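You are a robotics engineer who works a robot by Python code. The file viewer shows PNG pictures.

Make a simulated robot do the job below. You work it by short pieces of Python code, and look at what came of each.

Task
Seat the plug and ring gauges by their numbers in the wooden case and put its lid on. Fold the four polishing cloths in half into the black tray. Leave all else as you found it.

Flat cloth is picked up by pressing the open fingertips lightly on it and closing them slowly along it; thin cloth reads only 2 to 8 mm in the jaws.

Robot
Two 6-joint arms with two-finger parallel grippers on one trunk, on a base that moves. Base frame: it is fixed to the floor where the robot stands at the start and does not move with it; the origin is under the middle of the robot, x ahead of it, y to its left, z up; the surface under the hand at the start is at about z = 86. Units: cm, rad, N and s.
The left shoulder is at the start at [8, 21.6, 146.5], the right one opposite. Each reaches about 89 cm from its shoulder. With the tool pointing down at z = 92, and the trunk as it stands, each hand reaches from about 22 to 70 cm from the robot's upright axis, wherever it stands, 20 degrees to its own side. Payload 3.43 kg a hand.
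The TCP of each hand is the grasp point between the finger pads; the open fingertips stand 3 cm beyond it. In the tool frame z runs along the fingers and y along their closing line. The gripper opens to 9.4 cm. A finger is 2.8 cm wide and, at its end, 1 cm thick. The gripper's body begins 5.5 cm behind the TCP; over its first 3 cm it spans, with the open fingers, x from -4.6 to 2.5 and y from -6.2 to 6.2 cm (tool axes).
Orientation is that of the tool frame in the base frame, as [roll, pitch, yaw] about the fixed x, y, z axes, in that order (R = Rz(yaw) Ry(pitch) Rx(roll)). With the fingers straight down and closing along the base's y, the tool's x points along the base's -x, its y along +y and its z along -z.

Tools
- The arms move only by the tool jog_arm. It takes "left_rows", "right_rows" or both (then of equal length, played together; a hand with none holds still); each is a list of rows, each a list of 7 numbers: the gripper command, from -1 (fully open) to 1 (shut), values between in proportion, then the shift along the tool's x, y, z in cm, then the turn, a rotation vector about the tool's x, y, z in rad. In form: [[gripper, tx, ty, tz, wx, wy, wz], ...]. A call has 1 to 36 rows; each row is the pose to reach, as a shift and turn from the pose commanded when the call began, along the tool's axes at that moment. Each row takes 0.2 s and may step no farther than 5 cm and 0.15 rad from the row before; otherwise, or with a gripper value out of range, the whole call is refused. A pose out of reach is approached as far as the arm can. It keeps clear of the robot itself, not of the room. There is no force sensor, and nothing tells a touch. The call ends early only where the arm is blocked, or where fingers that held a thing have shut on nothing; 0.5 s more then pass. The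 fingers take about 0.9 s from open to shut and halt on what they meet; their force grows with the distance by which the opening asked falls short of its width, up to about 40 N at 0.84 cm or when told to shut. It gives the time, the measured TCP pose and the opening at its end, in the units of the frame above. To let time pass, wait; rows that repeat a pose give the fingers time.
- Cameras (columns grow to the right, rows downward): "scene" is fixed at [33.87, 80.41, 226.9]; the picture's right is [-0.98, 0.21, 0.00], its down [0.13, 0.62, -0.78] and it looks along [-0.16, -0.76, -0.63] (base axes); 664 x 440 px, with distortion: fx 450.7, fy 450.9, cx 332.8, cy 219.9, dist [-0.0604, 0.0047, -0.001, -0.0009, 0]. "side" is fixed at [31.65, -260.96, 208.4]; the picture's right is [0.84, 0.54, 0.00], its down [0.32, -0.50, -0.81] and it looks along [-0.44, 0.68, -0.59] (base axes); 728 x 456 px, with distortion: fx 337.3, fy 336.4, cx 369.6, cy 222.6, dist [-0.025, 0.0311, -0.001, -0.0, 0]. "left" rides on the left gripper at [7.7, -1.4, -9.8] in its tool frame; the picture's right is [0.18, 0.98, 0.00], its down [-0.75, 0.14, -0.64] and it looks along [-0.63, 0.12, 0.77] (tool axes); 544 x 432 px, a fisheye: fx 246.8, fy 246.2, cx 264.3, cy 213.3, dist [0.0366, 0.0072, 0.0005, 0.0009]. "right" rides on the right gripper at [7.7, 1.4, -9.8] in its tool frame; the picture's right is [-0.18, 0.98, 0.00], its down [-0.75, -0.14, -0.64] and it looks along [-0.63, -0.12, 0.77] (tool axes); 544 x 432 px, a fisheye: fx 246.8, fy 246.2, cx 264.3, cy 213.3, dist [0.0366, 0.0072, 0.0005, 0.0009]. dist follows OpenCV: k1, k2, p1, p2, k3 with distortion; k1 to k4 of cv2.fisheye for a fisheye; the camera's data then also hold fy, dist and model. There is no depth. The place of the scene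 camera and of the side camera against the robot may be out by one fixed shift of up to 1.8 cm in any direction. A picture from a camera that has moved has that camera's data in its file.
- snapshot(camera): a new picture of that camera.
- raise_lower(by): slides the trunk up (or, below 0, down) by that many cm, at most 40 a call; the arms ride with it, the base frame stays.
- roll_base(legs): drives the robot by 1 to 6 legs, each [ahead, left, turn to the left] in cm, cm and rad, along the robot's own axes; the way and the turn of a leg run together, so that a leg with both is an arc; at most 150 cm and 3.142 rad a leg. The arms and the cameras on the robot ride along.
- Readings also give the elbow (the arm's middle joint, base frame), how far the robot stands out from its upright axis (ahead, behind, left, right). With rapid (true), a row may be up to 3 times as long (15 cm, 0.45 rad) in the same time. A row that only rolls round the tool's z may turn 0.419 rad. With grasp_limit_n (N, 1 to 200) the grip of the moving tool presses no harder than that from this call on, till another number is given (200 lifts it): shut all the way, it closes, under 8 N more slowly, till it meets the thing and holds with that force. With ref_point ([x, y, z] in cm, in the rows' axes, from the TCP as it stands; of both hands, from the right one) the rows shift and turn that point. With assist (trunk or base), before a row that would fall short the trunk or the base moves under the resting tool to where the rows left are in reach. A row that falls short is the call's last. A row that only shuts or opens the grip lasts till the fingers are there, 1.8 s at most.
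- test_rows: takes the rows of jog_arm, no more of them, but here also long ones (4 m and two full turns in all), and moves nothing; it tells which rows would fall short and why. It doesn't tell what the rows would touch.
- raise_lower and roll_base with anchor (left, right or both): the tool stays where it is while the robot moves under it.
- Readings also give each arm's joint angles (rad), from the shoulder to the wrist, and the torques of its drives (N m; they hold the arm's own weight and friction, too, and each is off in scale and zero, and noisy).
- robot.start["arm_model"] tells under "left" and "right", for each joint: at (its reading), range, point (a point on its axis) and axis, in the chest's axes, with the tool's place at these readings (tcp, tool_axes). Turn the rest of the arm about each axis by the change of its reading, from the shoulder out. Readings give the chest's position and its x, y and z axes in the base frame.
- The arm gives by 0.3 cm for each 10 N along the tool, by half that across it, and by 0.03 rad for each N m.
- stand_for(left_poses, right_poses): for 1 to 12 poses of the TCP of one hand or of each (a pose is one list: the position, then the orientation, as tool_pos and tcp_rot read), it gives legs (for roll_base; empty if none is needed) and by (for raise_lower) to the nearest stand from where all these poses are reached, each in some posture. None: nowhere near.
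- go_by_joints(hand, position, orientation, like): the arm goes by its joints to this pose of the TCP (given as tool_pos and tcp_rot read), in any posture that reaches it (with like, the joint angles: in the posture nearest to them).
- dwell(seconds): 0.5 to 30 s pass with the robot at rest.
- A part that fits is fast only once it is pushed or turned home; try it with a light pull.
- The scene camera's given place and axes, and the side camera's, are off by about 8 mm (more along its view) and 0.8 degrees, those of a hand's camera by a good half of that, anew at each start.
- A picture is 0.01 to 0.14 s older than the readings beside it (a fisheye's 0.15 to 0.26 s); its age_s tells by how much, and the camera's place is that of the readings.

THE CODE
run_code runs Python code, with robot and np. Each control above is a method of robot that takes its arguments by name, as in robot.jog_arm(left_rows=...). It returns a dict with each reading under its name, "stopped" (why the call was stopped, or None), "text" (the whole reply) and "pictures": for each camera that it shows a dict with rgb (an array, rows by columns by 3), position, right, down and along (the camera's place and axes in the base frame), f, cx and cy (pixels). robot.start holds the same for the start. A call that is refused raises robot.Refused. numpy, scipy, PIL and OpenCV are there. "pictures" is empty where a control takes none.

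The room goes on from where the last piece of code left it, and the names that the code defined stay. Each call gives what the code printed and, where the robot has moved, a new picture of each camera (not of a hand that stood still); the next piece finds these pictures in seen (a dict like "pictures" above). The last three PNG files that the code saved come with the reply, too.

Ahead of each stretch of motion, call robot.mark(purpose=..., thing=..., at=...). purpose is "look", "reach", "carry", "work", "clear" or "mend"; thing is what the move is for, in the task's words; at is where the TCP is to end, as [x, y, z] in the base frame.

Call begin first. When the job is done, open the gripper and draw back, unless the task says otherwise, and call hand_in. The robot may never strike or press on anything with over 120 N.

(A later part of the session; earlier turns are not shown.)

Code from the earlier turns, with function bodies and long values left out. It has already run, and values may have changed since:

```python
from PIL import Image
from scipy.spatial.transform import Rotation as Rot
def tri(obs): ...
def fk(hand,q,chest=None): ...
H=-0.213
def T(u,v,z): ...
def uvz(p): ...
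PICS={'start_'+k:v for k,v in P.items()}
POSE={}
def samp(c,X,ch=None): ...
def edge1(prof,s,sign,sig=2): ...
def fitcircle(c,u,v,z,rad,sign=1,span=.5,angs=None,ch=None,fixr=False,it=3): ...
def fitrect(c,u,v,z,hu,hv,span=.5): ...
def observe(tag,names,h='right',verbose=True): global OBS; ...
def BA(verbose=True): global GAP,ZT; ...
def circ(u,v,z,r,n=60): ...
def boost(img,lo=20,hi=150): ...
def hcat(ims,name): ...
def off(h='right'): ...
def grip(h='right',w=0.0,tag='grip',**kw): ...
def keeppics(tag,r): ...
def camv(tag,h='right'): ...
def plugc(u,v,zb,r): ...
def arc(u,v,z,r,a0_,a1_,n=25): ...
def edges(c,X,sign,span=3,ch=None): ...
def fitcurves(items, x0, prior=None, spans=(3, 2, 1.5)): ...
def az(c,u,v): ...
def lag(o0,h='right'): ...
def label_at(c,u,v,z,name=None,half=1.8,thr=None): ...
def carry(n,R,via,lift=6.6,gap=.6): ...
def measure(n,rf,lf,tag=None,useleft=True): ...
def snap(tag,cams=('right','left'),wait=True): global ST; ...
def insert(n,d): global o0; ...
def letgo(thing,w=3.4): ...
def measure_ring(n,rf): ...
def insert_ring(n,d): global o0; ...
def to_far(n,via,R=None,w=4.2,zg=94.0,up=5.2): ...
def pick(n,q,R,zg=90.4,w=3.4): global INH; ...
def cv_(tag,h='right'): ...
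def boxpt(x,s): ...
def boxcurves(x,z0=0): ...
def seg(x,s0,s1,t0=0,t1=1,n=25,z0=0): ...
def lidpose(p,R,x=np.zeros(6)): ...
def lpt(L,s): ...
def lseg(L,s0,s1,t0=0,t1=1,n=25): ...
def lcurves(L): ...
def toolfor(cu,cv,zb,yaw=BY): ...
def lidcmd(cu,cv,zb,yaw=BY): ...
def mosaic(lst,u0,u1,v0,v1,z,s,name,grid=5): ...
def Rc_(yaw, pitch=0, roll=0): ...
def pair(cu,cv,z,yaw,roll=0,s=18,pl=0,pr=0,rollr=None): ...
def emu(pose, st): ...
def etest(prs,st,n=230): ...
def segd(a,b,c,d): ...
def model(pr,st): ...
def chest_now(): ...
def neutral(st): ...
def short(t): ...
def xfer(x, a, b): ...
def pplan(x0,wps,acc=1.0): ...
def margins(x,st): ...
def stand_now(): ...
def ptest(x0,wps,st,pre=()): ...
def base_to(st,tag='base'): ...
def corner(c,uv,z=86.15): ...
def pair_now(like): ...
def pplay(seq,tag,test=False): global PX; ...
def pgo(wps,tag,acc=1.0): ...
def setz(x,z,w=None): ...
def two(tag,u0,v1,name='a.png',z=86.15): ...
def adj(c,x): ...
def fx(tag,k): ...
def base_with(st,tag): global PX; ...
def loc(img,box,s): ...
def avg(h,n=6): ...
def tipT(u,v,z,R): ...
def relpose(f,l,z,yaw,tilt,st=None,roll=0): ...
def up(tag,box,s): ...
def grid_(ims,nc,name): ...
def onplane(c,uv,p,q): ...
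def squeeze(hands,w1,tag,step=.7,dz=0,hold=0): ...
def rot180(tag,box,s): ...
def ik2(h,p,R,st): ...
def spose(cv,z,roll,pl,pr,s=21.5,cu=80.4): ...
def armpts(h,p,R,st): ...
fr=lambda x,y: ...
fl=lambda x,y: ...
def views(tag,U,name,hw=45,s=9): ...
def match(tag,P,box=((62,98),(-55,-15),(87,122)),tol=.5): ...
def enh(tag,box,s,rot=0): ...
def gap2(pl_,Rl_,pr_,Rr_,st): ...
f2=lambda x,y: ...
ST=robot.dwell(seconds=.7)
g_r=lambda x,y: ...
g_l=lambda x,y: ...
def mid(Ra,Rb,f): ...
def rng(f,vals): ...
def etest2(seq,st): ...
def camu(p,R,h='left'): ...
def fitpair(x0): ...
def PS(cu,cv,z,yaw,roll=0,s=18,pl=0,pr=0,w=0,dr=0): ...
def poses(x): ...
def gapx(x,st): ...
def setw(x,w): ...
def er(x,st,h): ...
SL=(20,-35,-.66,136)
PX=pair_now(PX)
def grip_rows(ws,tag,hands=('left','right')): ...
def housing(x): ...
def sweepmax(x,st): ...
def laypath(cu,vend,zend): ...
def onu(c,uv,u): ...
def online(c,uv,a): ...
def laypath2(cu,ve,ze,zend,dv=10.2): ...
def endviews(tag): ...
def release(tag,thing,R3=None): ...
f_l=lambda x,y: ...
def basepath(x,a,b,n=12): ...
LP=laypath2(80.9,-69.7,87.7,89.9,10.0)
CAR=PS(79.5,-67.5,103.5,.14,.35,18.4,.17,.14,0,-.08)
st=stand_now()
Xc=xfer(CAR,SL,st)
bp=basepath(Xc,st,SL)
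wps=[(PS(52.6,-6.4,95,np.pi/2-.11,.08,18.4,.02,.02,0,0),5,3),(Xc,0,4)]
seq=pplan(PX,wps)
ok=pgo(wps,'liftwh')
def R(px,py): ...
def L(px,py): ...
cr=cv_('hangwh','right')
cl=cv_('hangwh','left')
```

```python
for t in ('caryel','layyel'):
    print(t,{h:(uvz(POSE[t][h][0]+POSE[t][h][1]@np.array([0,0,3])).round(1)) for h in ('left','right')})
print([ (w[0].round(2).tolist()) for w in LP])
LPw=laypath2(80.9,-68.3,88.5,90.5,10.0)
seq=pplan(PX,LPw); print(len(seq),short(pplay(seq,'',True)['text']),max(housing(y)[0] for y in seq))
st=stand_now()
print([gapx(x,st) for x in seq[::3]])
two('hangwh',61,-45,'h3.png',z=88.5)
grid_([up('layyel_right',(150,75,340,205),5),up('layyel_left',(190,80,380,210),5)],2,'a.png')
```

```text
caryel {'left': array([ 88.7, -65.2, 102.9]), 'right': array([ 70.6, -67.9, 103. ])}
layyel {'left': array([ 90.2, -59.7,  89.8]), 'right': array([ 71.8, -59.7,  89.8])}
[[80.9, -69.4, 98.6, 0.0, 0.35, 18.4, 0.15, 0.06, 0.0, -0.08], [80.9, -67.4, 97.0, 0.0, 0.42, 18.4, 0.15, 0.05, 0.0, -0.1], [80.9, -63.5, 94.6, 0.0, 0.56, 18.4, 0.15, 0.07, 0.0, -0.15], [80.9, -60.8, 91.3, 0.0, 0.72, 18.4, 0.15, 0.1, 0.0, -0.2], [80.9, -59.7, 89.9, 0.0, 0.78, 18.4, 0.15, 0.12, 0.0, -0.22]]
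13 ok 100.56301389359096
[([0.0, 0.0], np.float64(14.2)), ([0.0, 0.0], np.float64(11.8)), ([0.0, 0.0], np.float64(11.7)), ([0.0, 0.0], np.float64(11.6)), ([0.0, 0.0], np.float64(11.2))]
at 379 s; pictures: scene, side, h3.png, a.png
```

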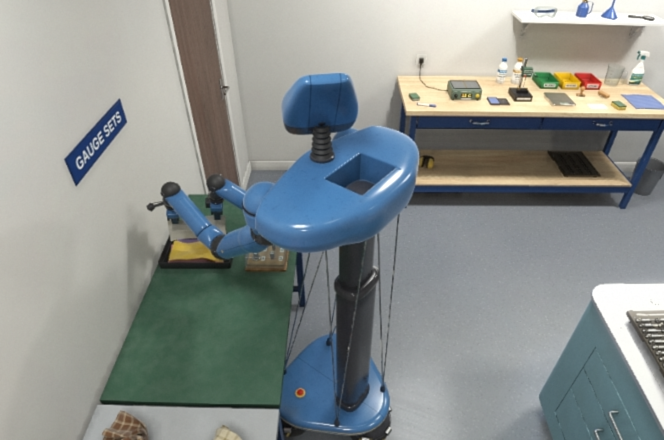

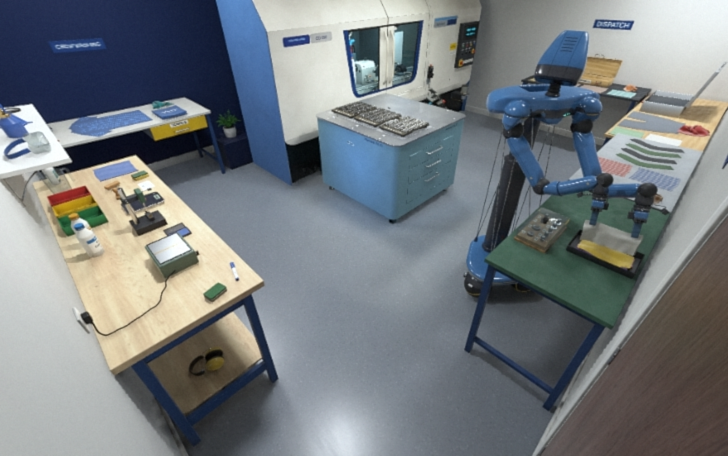

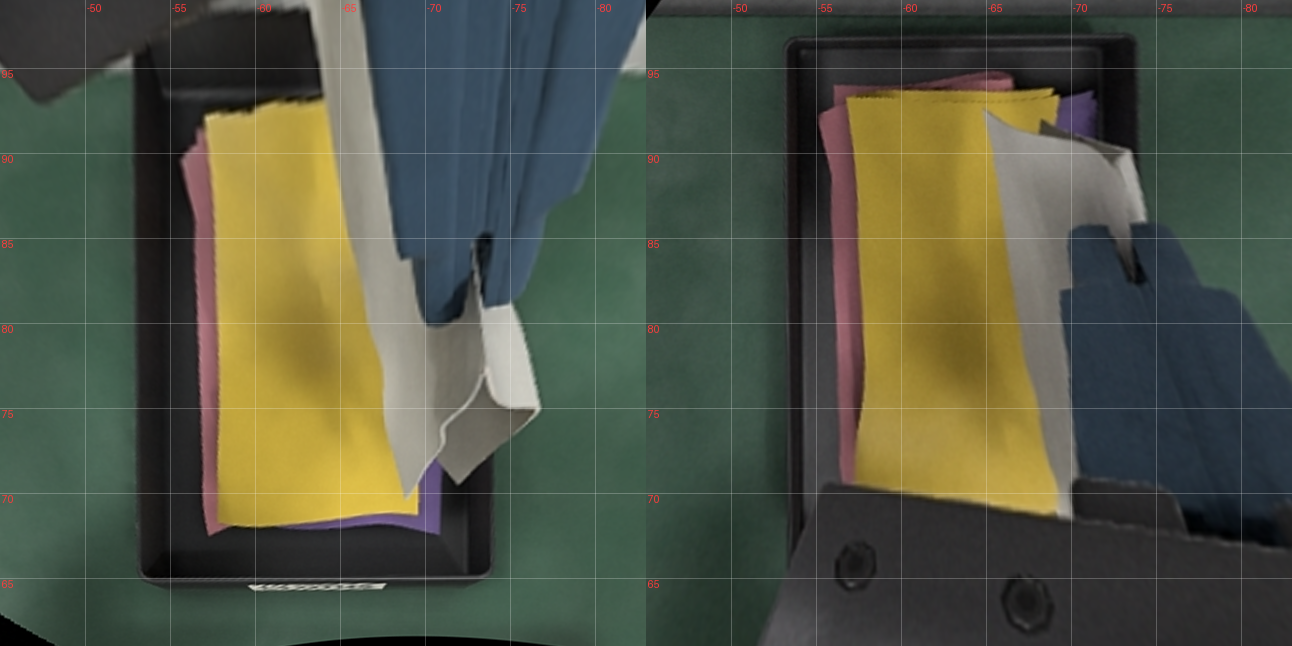

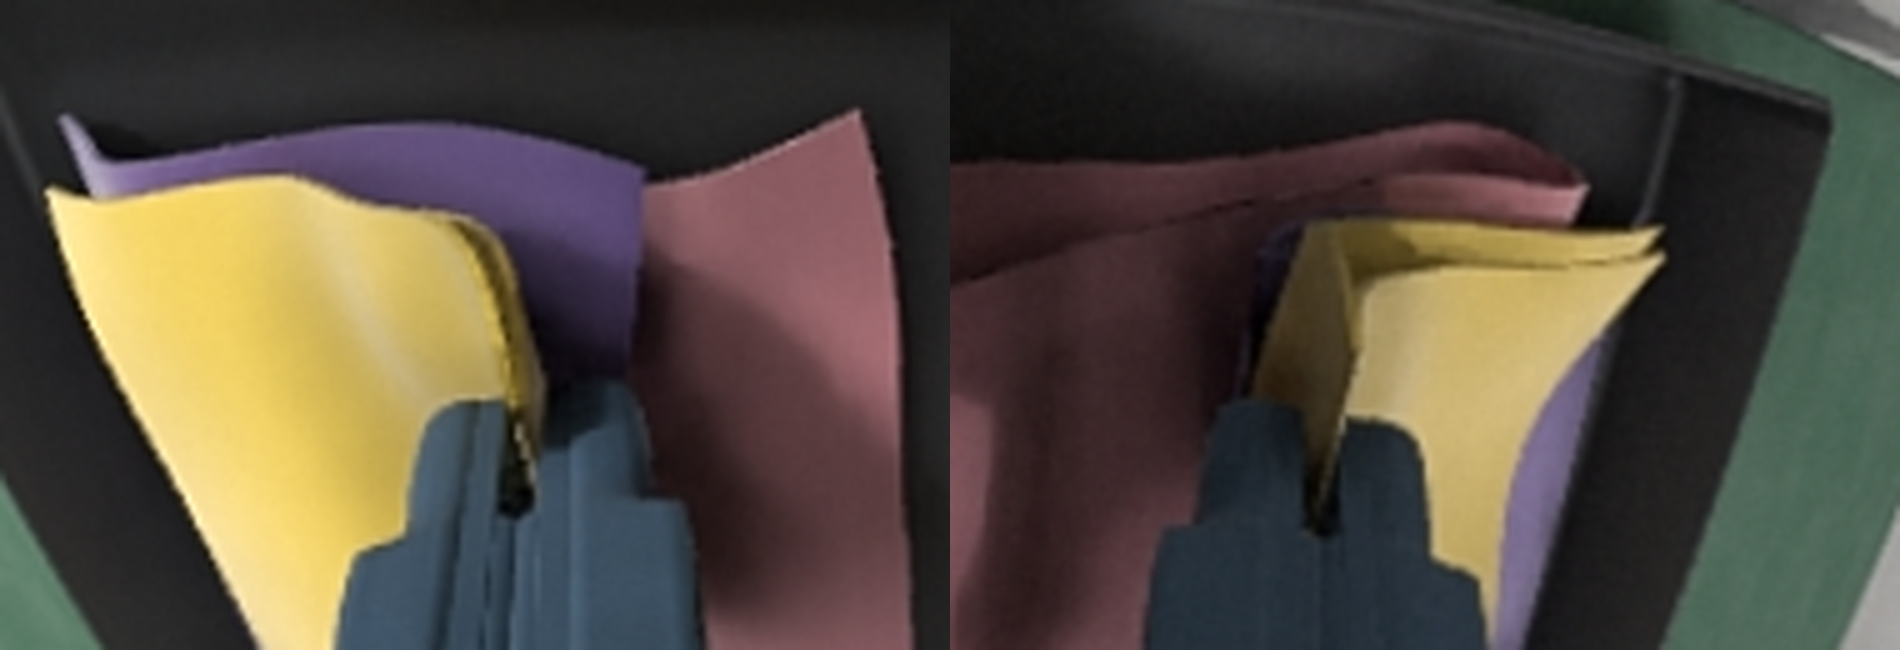

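```python
LPw=laypath2(80.9,-68.2,88.4,90.6,10.0)
robot.mark(purpose='work',thing='white polishing cloth',at=list(map(float,poses(LPw[-1][0])['right'][0])))
print(pgo(LPw,'laywh'))
snap('laywh',('right','left','scene','side')); endviews('laywh')
```

```text
laywh left at [ 89.68 -56.16  92.63] meas-cmd [ 0.03 -0.05 -0.08] rot [ 0.005  0.001 -0.   ] w 0.25 rows 13 t 382.5 zc 136.0
laywh right at [ 71.44 -56.7   93.08] meas-cmd [ 0.1  -0.08 -0.04] rot [ 0.001  0.    -0.001] w 0.25 rows 13 t 382.5 zc 136.0
True
at 383 s; pictures: scene, right, left, side, h1.png, h2.png
```

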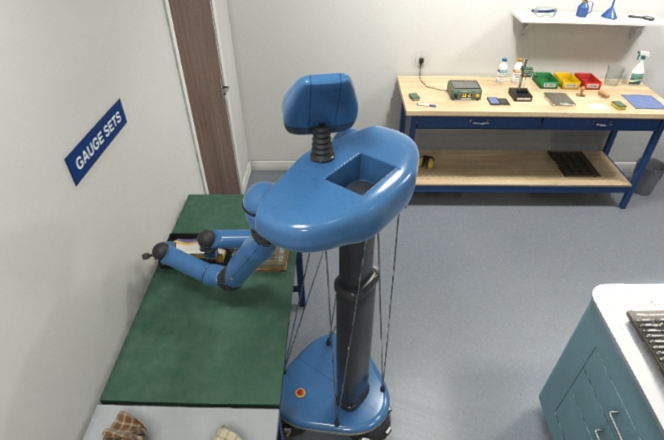

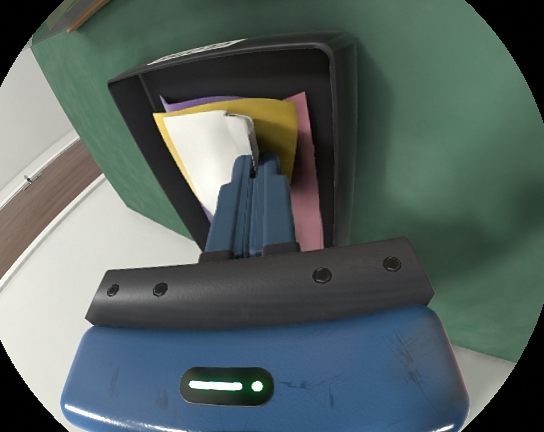

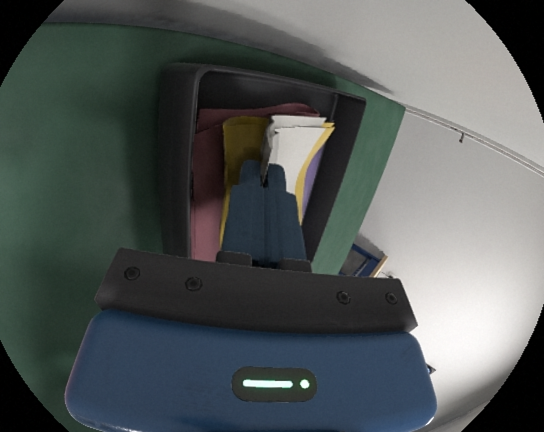

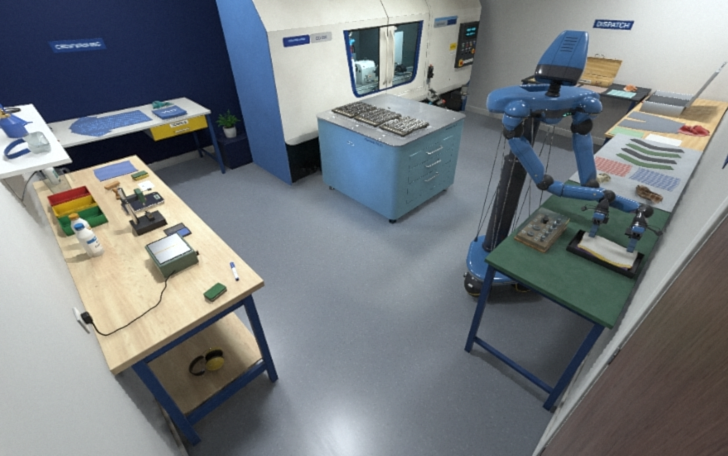

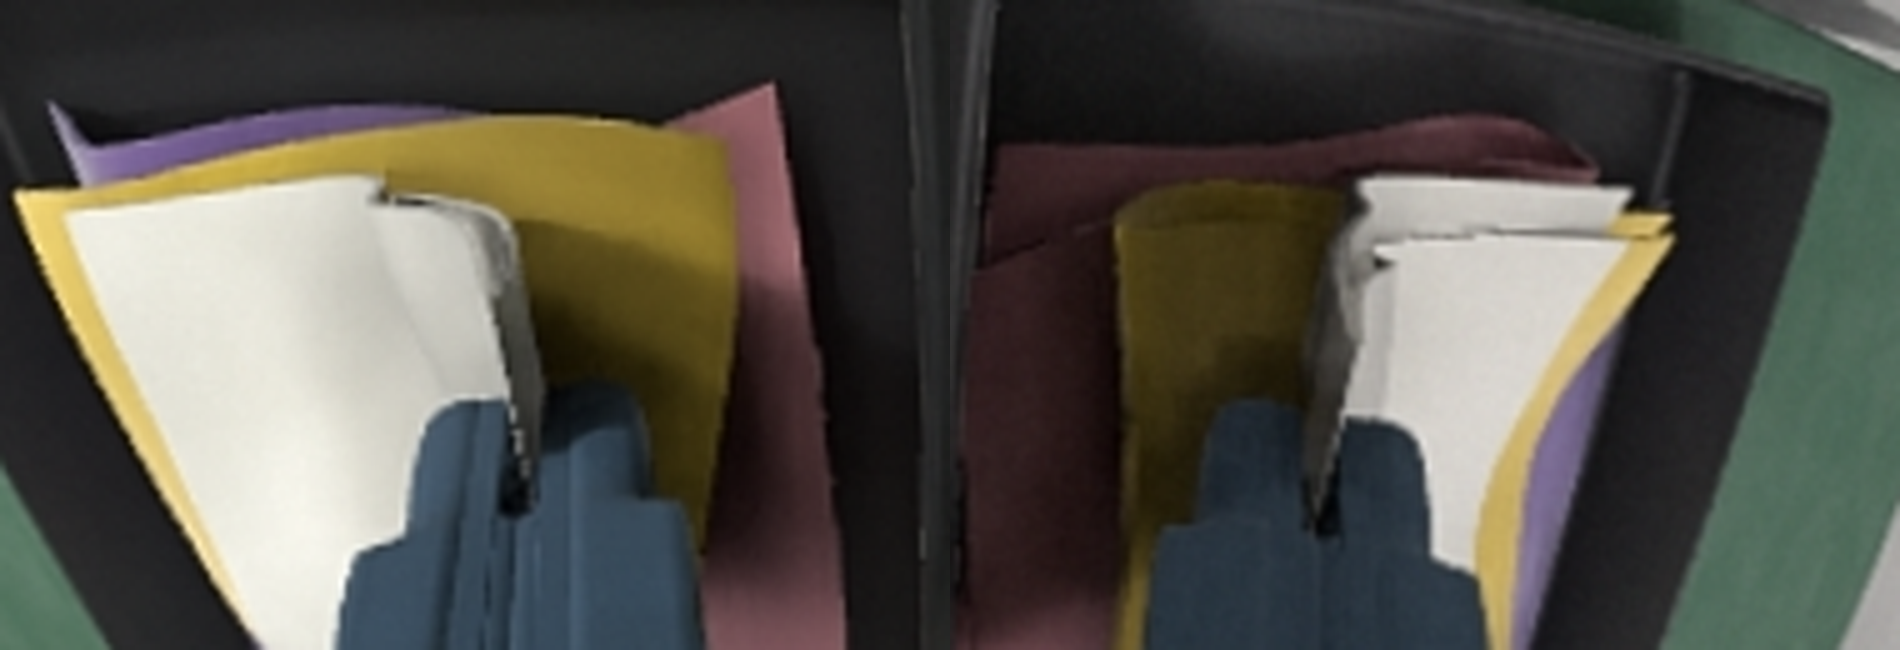

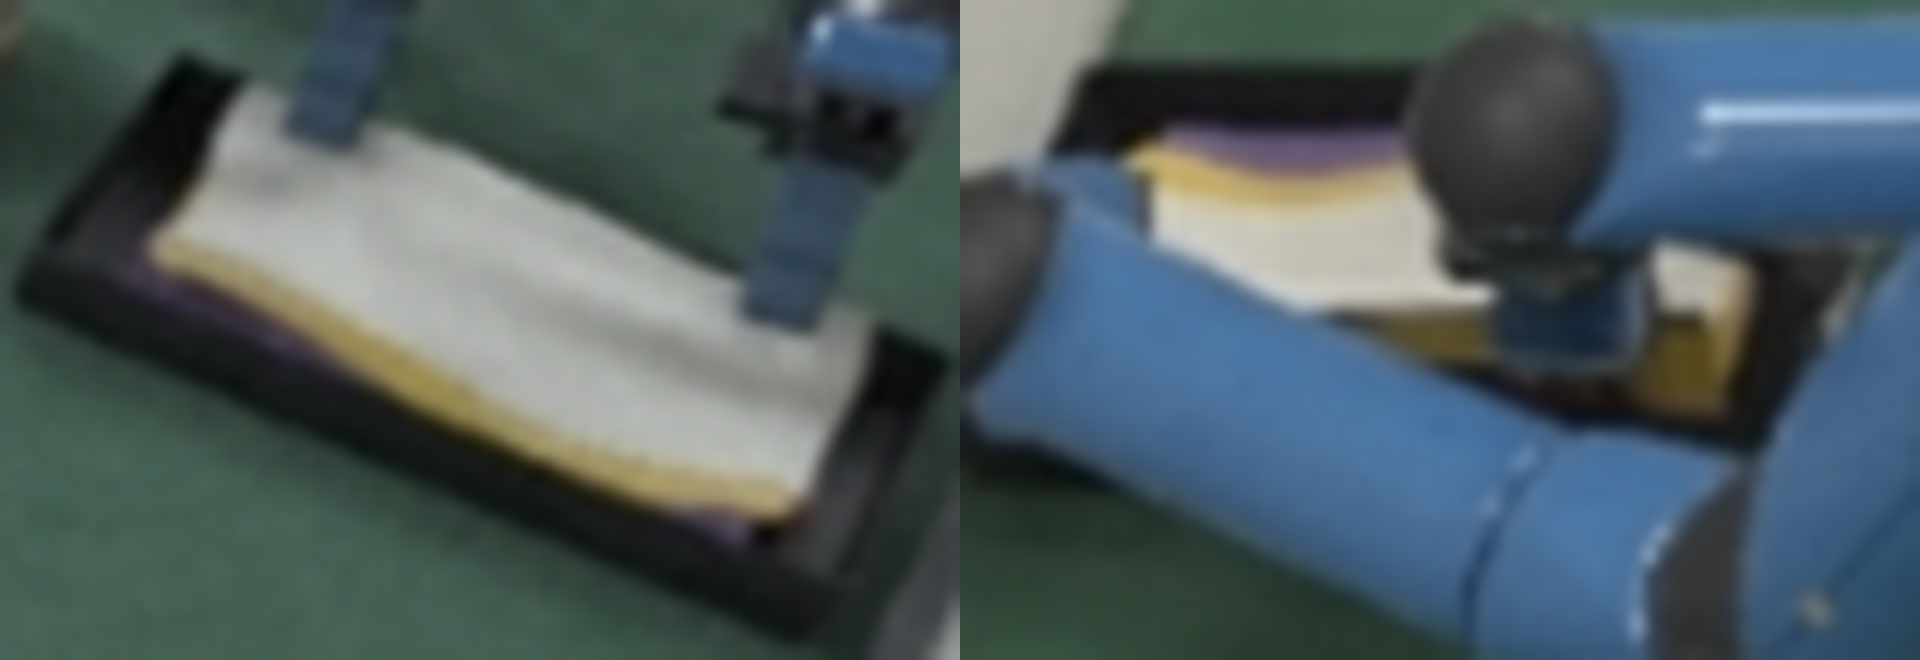

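```python
release('relwh','white polishing cloth',R3=PS(77,-55,100.5,0.4,.3,18.6,.1,.12,6.3,-.06))
snap('wh',('right','left','scene','side')); two('wh',61,-45,'h3.png',z=89)
grid_([up('wh_side',(565,225,645,280),12),up('wh_scene',(160,228,240,283),12)],2,'h2.png')
```

```text
ok 100.6
relwh left at [ 84.96 -50.81 103.31] meas-cmd [ 0.01 -0.13 -0.04] rot [ 0.002 -0.003 -0.002] w 6.41 rows 13 t 386.3 zc 136.0
relwh right at [ 67.89 -58.2  103.35] meas-cmd [ 0.06 -0.09 -0.04] rot [ 0.001 -0.    -0.003] w 6.16 rows 13 t 386.3 zc 136.0
at 387 s; pictures: scene, right, left, side, h3.png, h2.png
```

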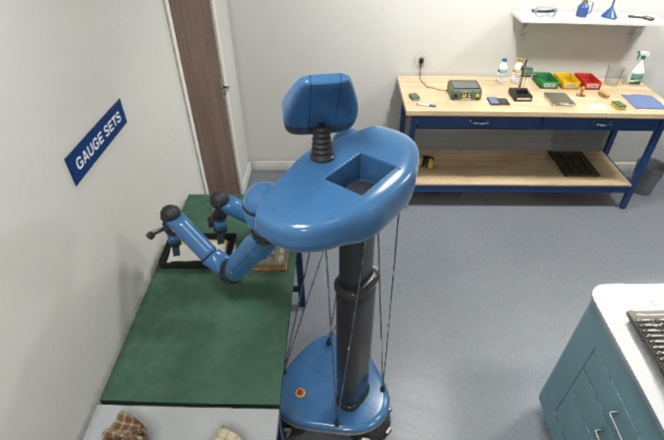

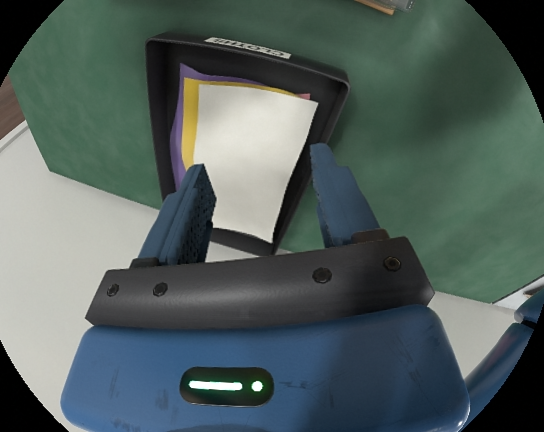

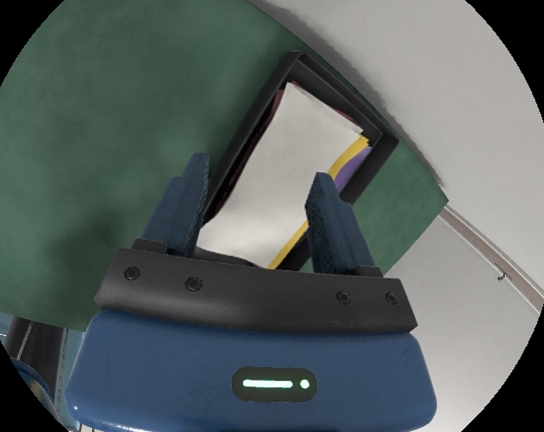

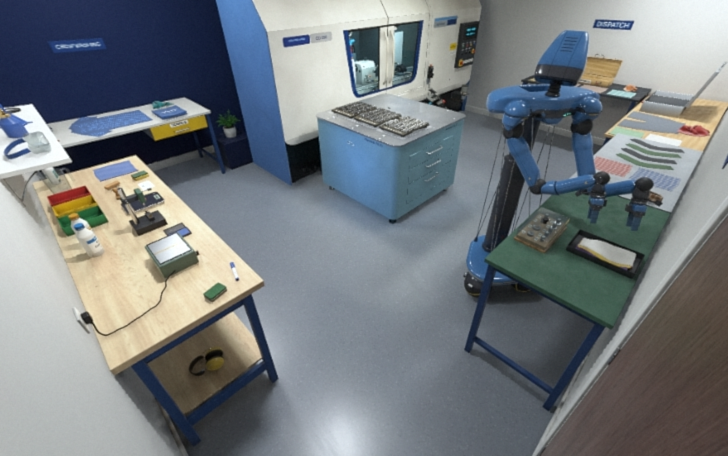

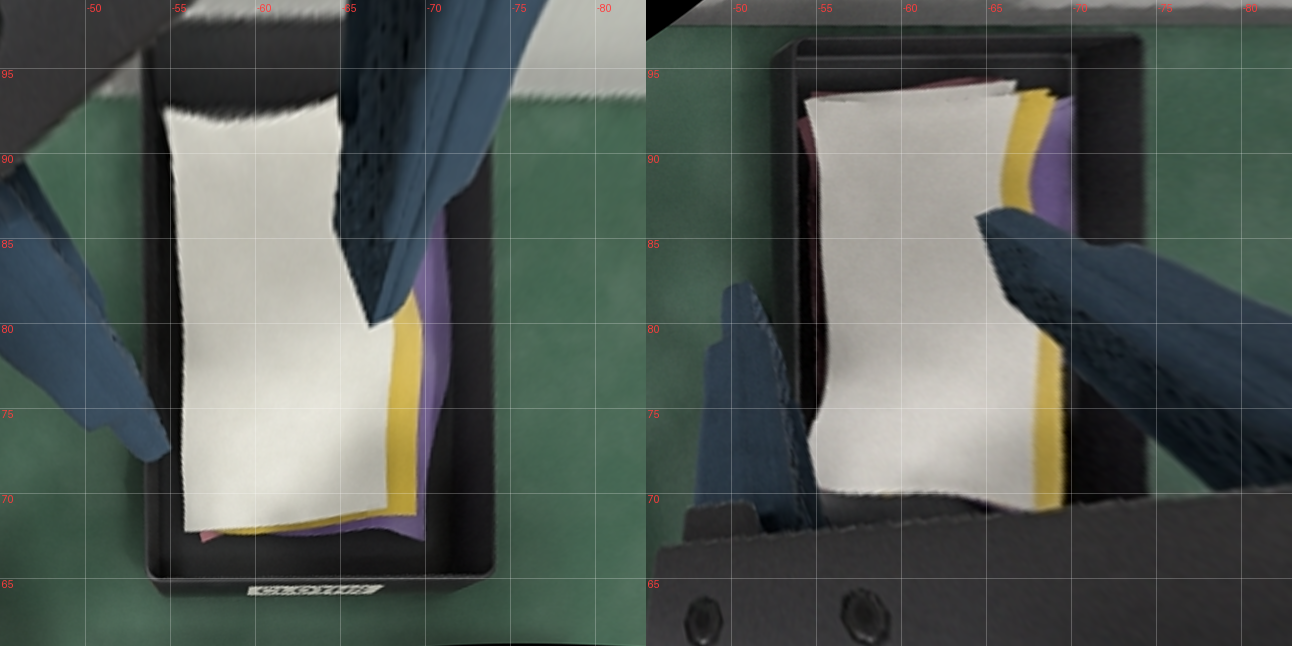

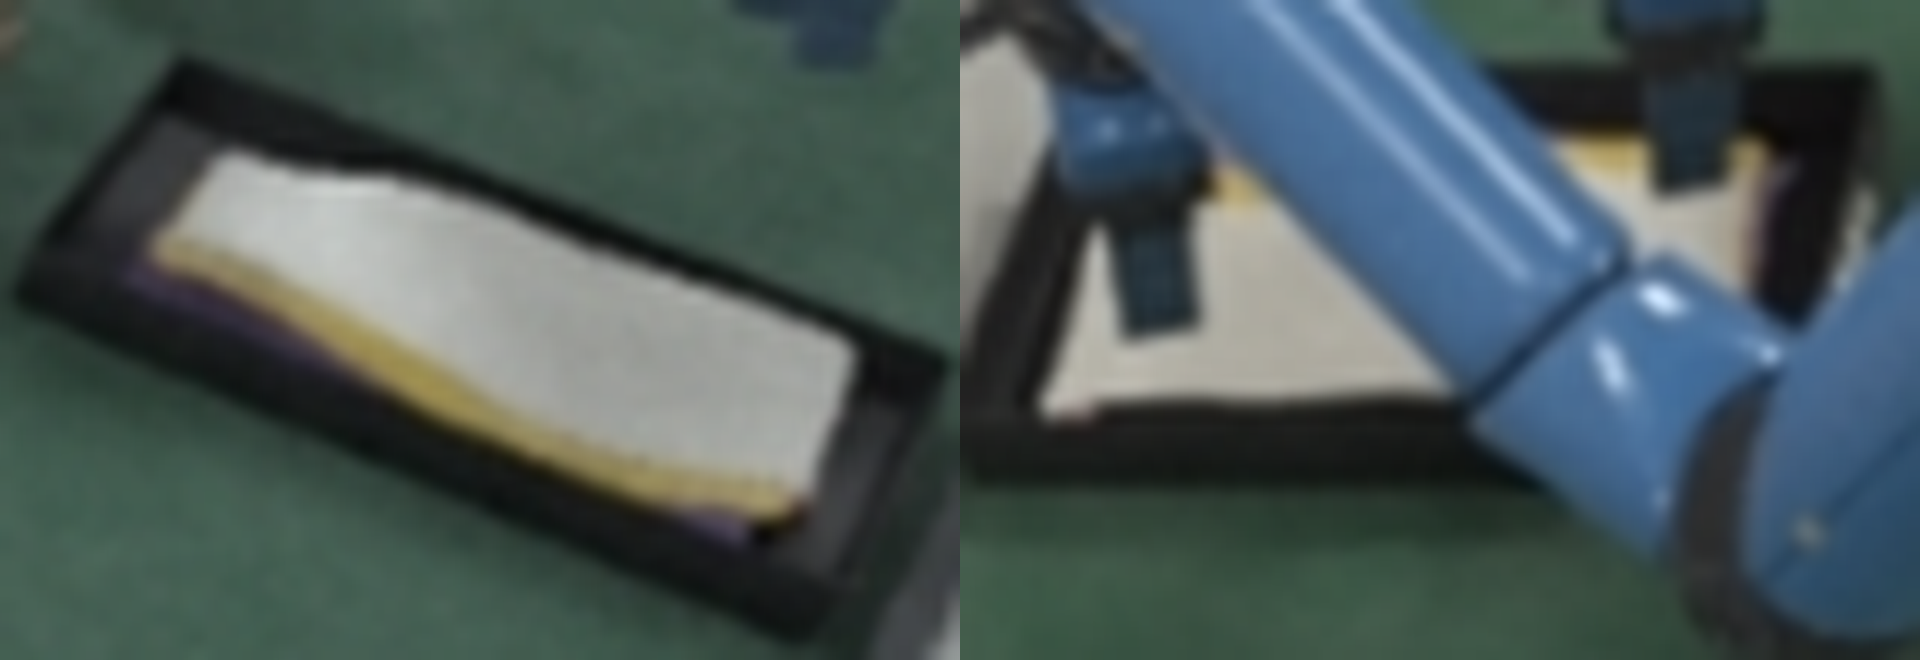

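```python
cr=cv_('wh','right'); cl=cv_('wh','left')
grid_([up('wh_right',(140,30,360,260),4),up('wh_left',(190,40,410,270),4)],2,'a.png')
X,e=tri([(cr,(273,240)),(cl,(288,83))]); print(uvz(X).round(1),e)
s0=robot.start['pictures']
def crop(a,box,s): 
    im=Image.fromarray(a).crop(box); return im.resize((im.width*s,im.height*s),Image.LANCZOS)
grid_([crop(s0['side']['rgb'],(490,90,728,330),4),crop(PICS['wh_side']['rgb'],(490,90,728,330),4)],2,'b.png')
grid_([crop(s0['scene']['rgb'],(80,180,320,440),4),crop(PICS['pre_wh_scene']['rgb'],(80,180,320,440),4)],2,'c.png')
```

```text
[ 93.  -54.6  88.2] [0.22, 0.22]
at 387 s; pictures: a.png, b.png, c.png
```

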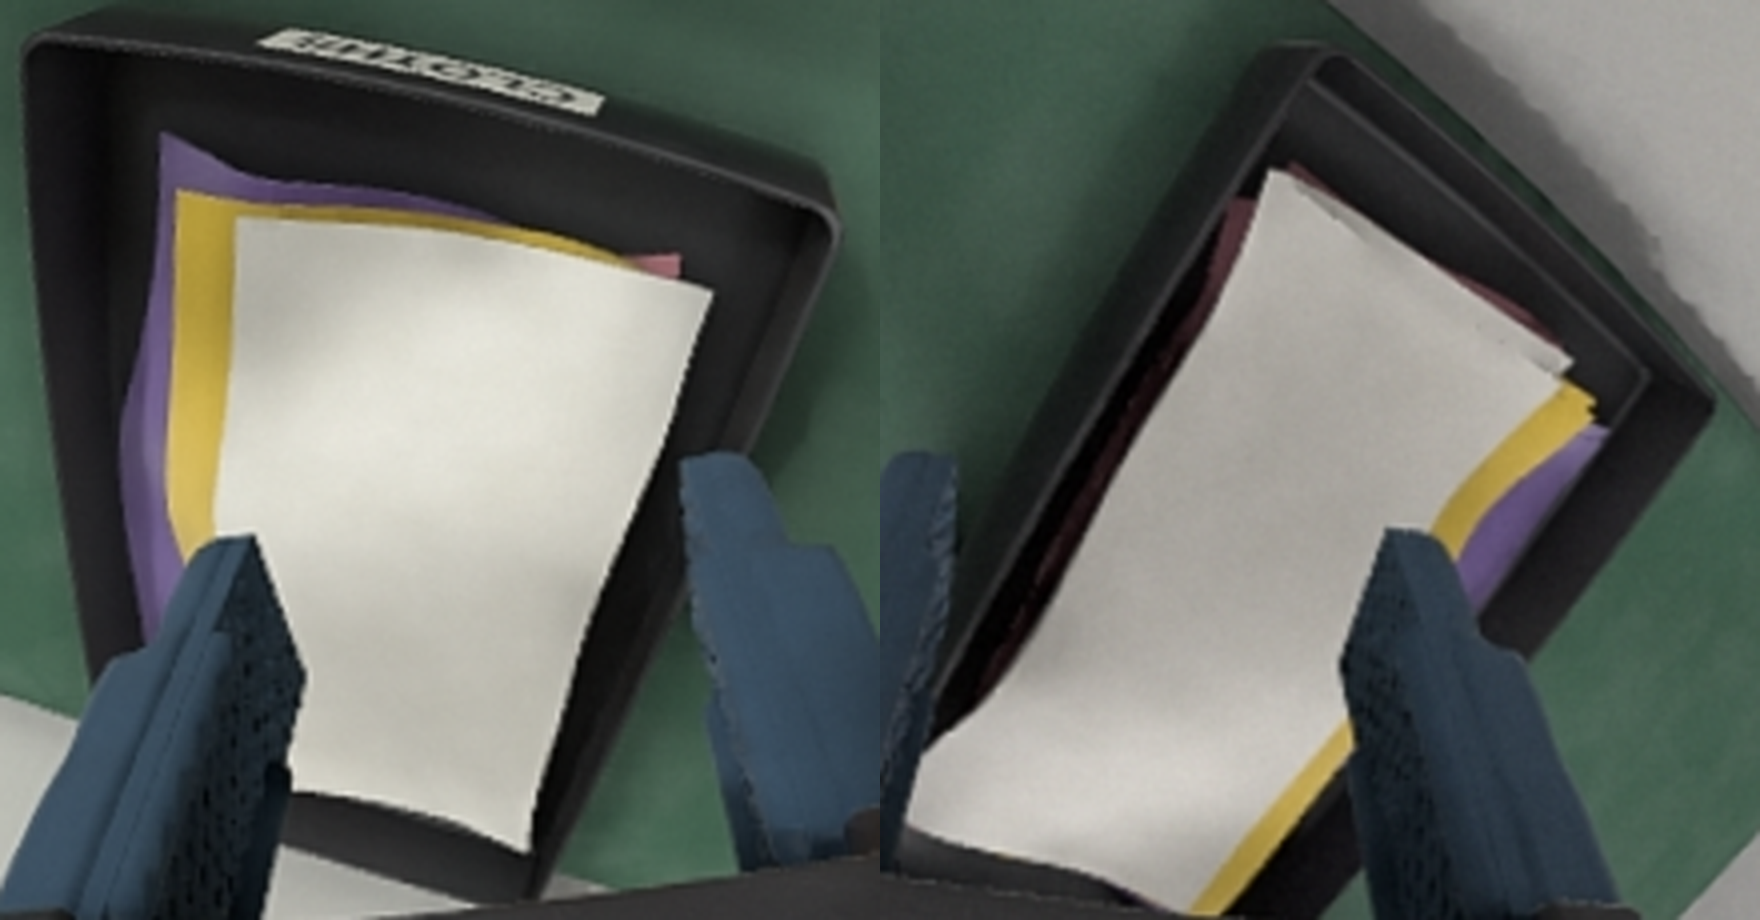

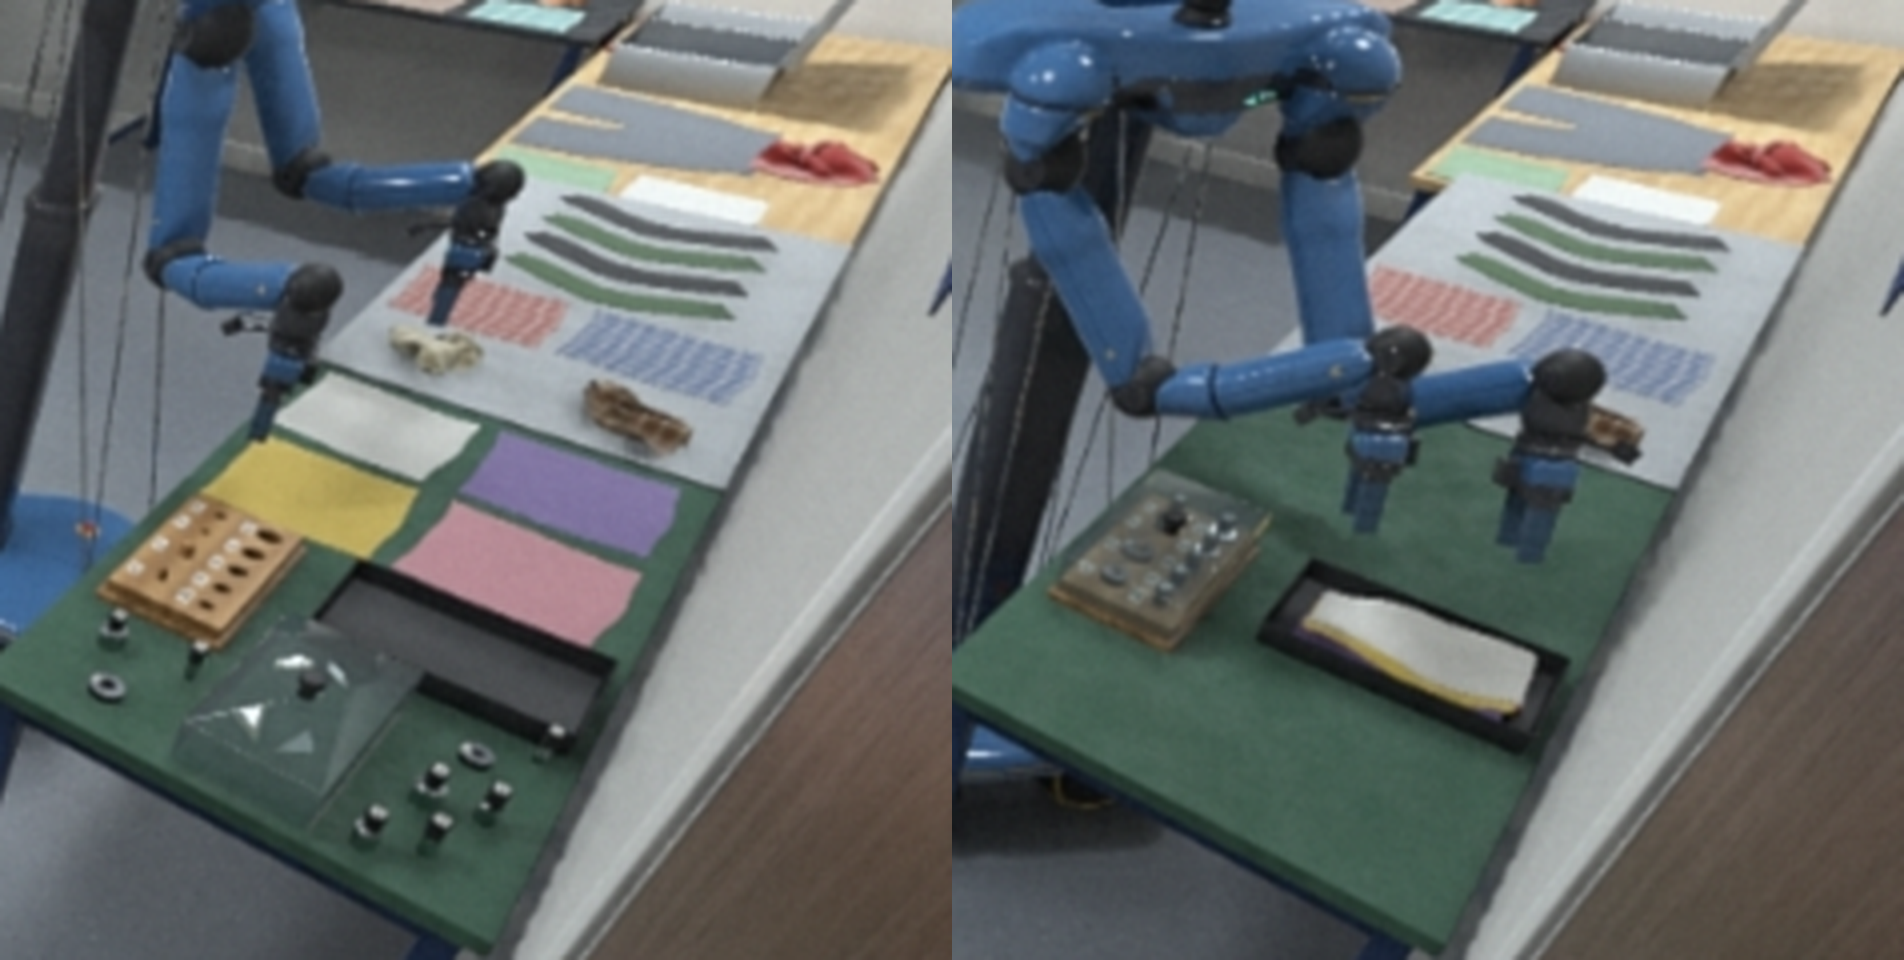

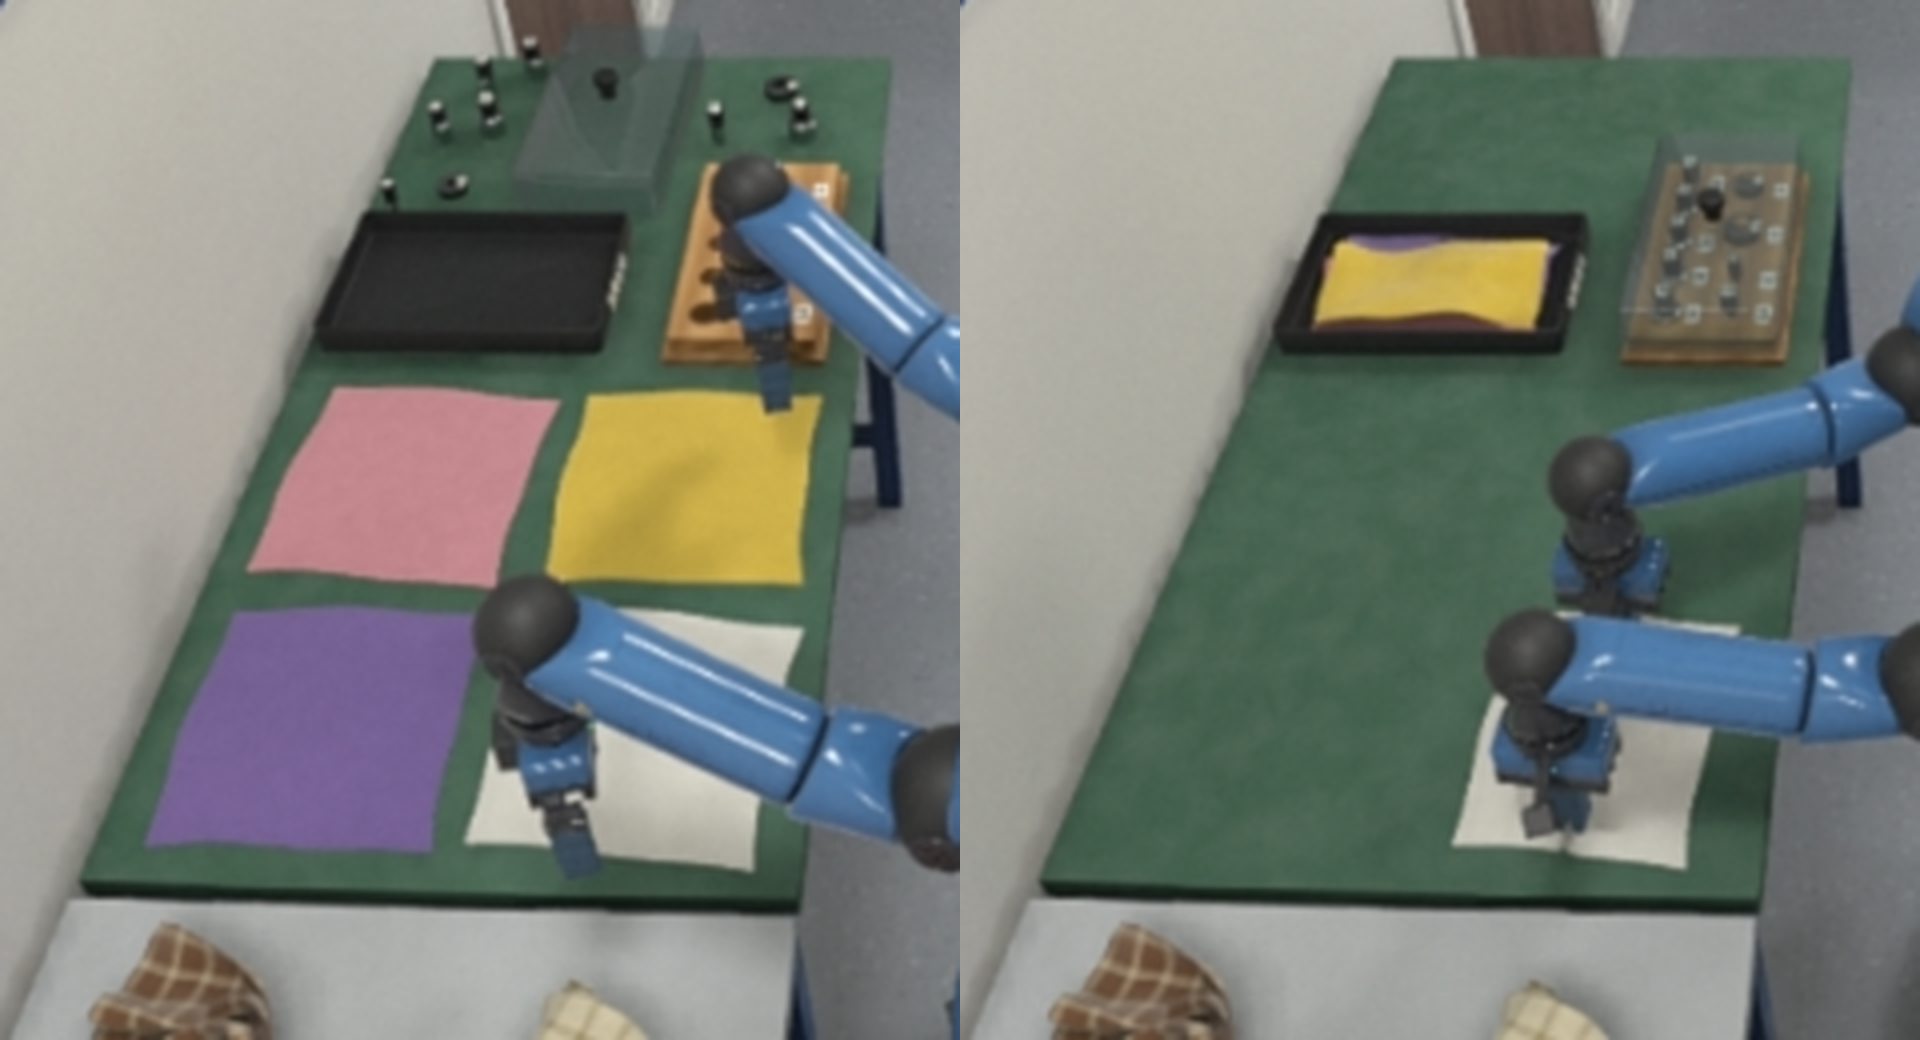

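```python
st=stand_now()
for E in (PS(70,-42,107,0.85,.1,22,0,0,9.4,0),PS(68,-41,108,0.9,.05,24,0,0,9.4,0)):
    seq=pplan(PX,[(E,0,4)])
    print(len(seq),short(pplay(seq,'',True)['text']),round(max(housing(y)[0] for y in seq),1),[gapx(x,st) for x in seq[1::3]],[uvz(poses(E)[h][0]).round(1) for h in ('left','right')])
```

```text
9 left : row 3, 4, 5, 6, 7, 8, 9 (row 3: joint 5 at its end ; short by 2.4 cm and 0.052 rad; no clear posture reaches the last pose from here; it does w 92.9 [([0.1, 0.8], np.float64(16.7)), ([6.8, 5.4], np.float64(18.3)), ([11.3, 8.6], np.float64(19.3))] [array([ 77. , -33.5, 110. ]), array([ 62.5, -50.1, 110. ])]
10 left : row 3, 4, 5, 6, 7, 8, 9, 10 (row 3: joint 5 at its end ; short by 2.3 cm and 0.052 rad; no clear posture reaches the last pose from here; it do 92.9 [([0.1, 0.9], np.float64(16.8)), ([6.7, 5.7], np.float64(18.9)), ([12.5, 10.1], np.float64(20.8))] [array([ 75.3, -31.5, 111. ]), array([ 60.4, -50.3, 111. ])]
at 387 s; pictures: scene, side
```

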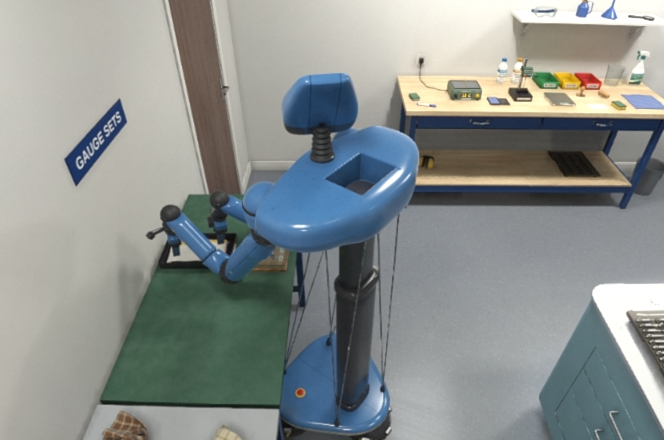

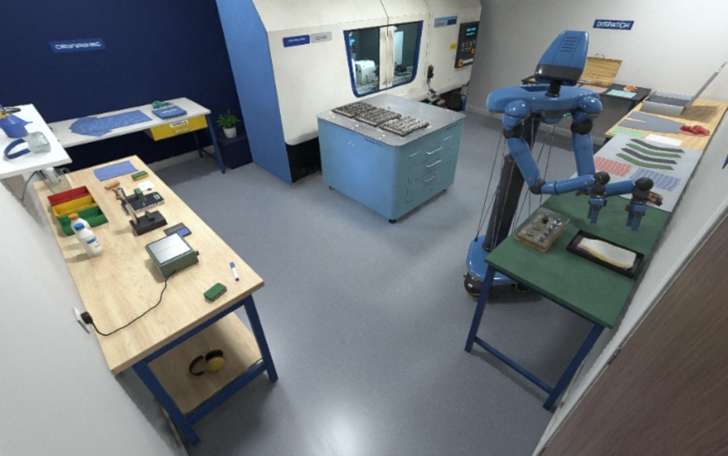

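```python
st=stand_now()
for E in (PS(77,-42,105,0.85,.3,20,.1,.1,9.4,0),PS(77,-42,105,0.85,.45,20,.2,.2,9.4,0),PS(76,-42,106,0.8,.55,20,.25,.25,9.4,0),PS(76,-42,107,0.8,.7,20,.25,.25,9.4,0),PS(76,-42,106,0.8,.55,20,0,0,9.4,0)):
    seq=pplan(PX,[(E,0,4)])
    print(len(seq),short(pplay(seq,'',True)['text'])[:90],round(max(housing(y)[0] for y in seq),1),[gapx(x,st) for x in seq[1::3]],[uvz(poses(E)[h][0]).round(1) for h in ('left','right')])
```

```text
8 left : row 4, 5, 6, 7, 8 (row 4: joint 5 at its end ; short by 3.7 cm and 0.087 rad; the l 93.0 [([0.0, 0.0], np.float64(16.6)), ([2.7, 0.1], np.float64(17.6)), ([4.2, 0.0], np.float64(18.1))] [array([ 82.7, -34.1, 107.9]), array([ 69.5, -49.2, 107.9])]
8 ok 92.9 [([0.0, 0.0], np.float64(16.5)), ([0.1, 0.0], np.float64(17.6)), ([0.4, 0.0], np.float64(18.0))] [array([ 82.2, -34.1, 107.6]), array([ 69. , -49.1, 107.6])]
8 ok 92.8 [([0.0, 0.0], np.float64(16.5)), ([0.0, 0.0], np.float64(17.3)), ([0.0, 0.0], np.float64(17.7))] [array([ 81.4, -34.3, 108.5]), array([ 67.4, -48.6, 108.5])]
9 ok 92.9 [([0.0, 0.0], np.float64(16.5)), ([0.0, 0.0], np.float64(17.3)), ([0.0, 0.0], np.float64(17.8))] [array([ 81.1, -34.1, 109.2]), array([ 67.2, -48.4, 109.2])]
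8 left : row 5, 6, 7, 8 (row 5: joint 5 at its end ; short by 1.4 cm and 0.035 rad; the last 93.0 [([0.0, 0.0], np.float64(16.5)), ([0.5, 0.0], np.float64(17.6)), ([0.8, 0.0], np.float64(18.0))] [array([ 81.8, -33.7, 108.6]), array([ 67.9, -48.1, 108.6])]
at 387 s; pictures: scene, side
```

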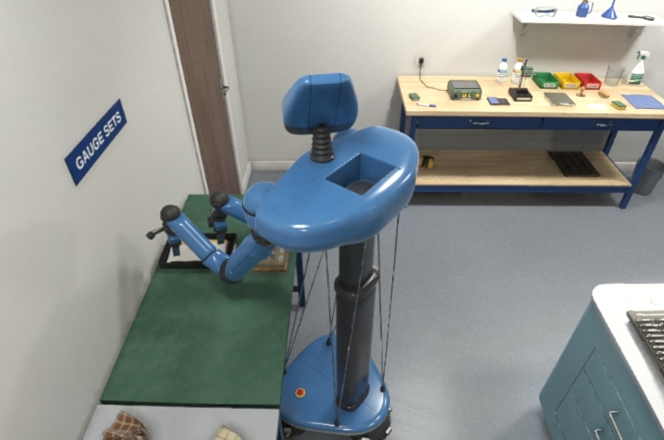

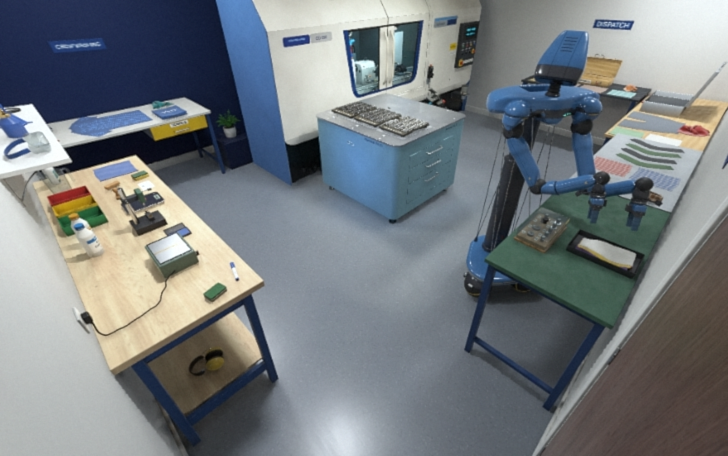

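```python
E=PS(76,-42,106,0.8,.55,20,.25,.25,9.4,0)
def elbz(x):
    b=T(st[0],st[1],0); out={}
    for h in ('left','right'):
        e,q=er(x,st,h); out[h]=np.array([p[2] for p in fk(h,q)[0]]).round(1)
    return out
a,b=elbz(PX),elbz(E); print(a,b,{k:v for k,v in ST.items() if 'elbow' in k})
assert all(b[h][3]>a[h][3]-2 for h in a)
robot.mark(purpose='clear',thing='black tray',at=list(map(float,poses(E)['right'][0])))
print(pgo([(E,0,4)],'end'))
snap('end',('right','left','scene','side')); two('end',61,-45,'h3.png',z=89)
grid_([up('end_side',(505,200,665,290),6),up('end_right',(0,0,544,300),2)],1,'h2.png')
```

```text
{'left': array([ 10.2,   0. ,  -9.5, -30.1, -26.6, -13.2, -19.8, -32.6]), 'right': array([ 10.2,   0. ,  -9.1, -28.5, -25.5, -12.8, -19.6, -32.6])} {'left': array([ 10.2,   0. , -10.6, -34.6, -28.4, -10.6, -16.4, -27.5]), 'right': array([ 10.2,   0. ,  -9.6, -30.5, -25.9, -10.6, -16.4, -27.5])} {'left_elbow': [48.8, -44.0, 106.0], 'right_elbow': [23.2, -62.3, 107.5]}
Traceback (most recent call last):
  File "code174", line 8, in <module>
    assert all(b[h][3]>a[h][3]-2 for h in a)
           ~~~^^^^^^^^^^^^^^^^^^^^^^^^^^^^^^
AssertionError
at 387 s; pictures: none, as the robot has not moved
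```

```python
bb=T(st[0],st[1],st[3]); Rb=Rot.from_euler('z',H+st[2]).as_matrix()
for x in [PX]+pplan(PX,[(E,0,4)])[1::2]:
    print([ [uvz(bb+Rb@fk(h,er(x,st,h)[1])[0][i]).round(1).tolist() for i in (3,4)] for h in ('left','right')])
print(uvz(np.array(ST['left_elbow'])).round(1),uvz(np.array(ST['right_elbow'])).round(1))
```

```text
[[[57.1, -32.6, 105.9], [66.0, -37.6, 109.4]], [[35.9, -55.9, 107.5], [46.2, -55.4, 110.5]]]
[[[56.1, -31.3, 105.0], [65.0, -35.9, 109.0]], [[35.3, -55.1, 107.1], [45.6, -54.3, 110.4]]]
[[[53.6, -28.4, 103.1], [62.4, -32.1, 108.2]], [[34.1, -53.4, 106.4], [44.0, -51.8, 110.3]]]
[[[51.0, -26.1, 101.8], [59.6, -28.7, 107.7]], [[32.8, -52.1, 105.7], [42.4, -49.7, 110.1]]]
[[[50.0, -25.3, 101.4], [58.5, -27.6, 107.6]], [[32.4, -51.7, 105.5], [41.8, -49.1, 110.1]]]
[ 57.  -32.7 106. ] [ 35.8 -56.  107.5]
at 387 s; pictures: none, as the robot has not moved
```

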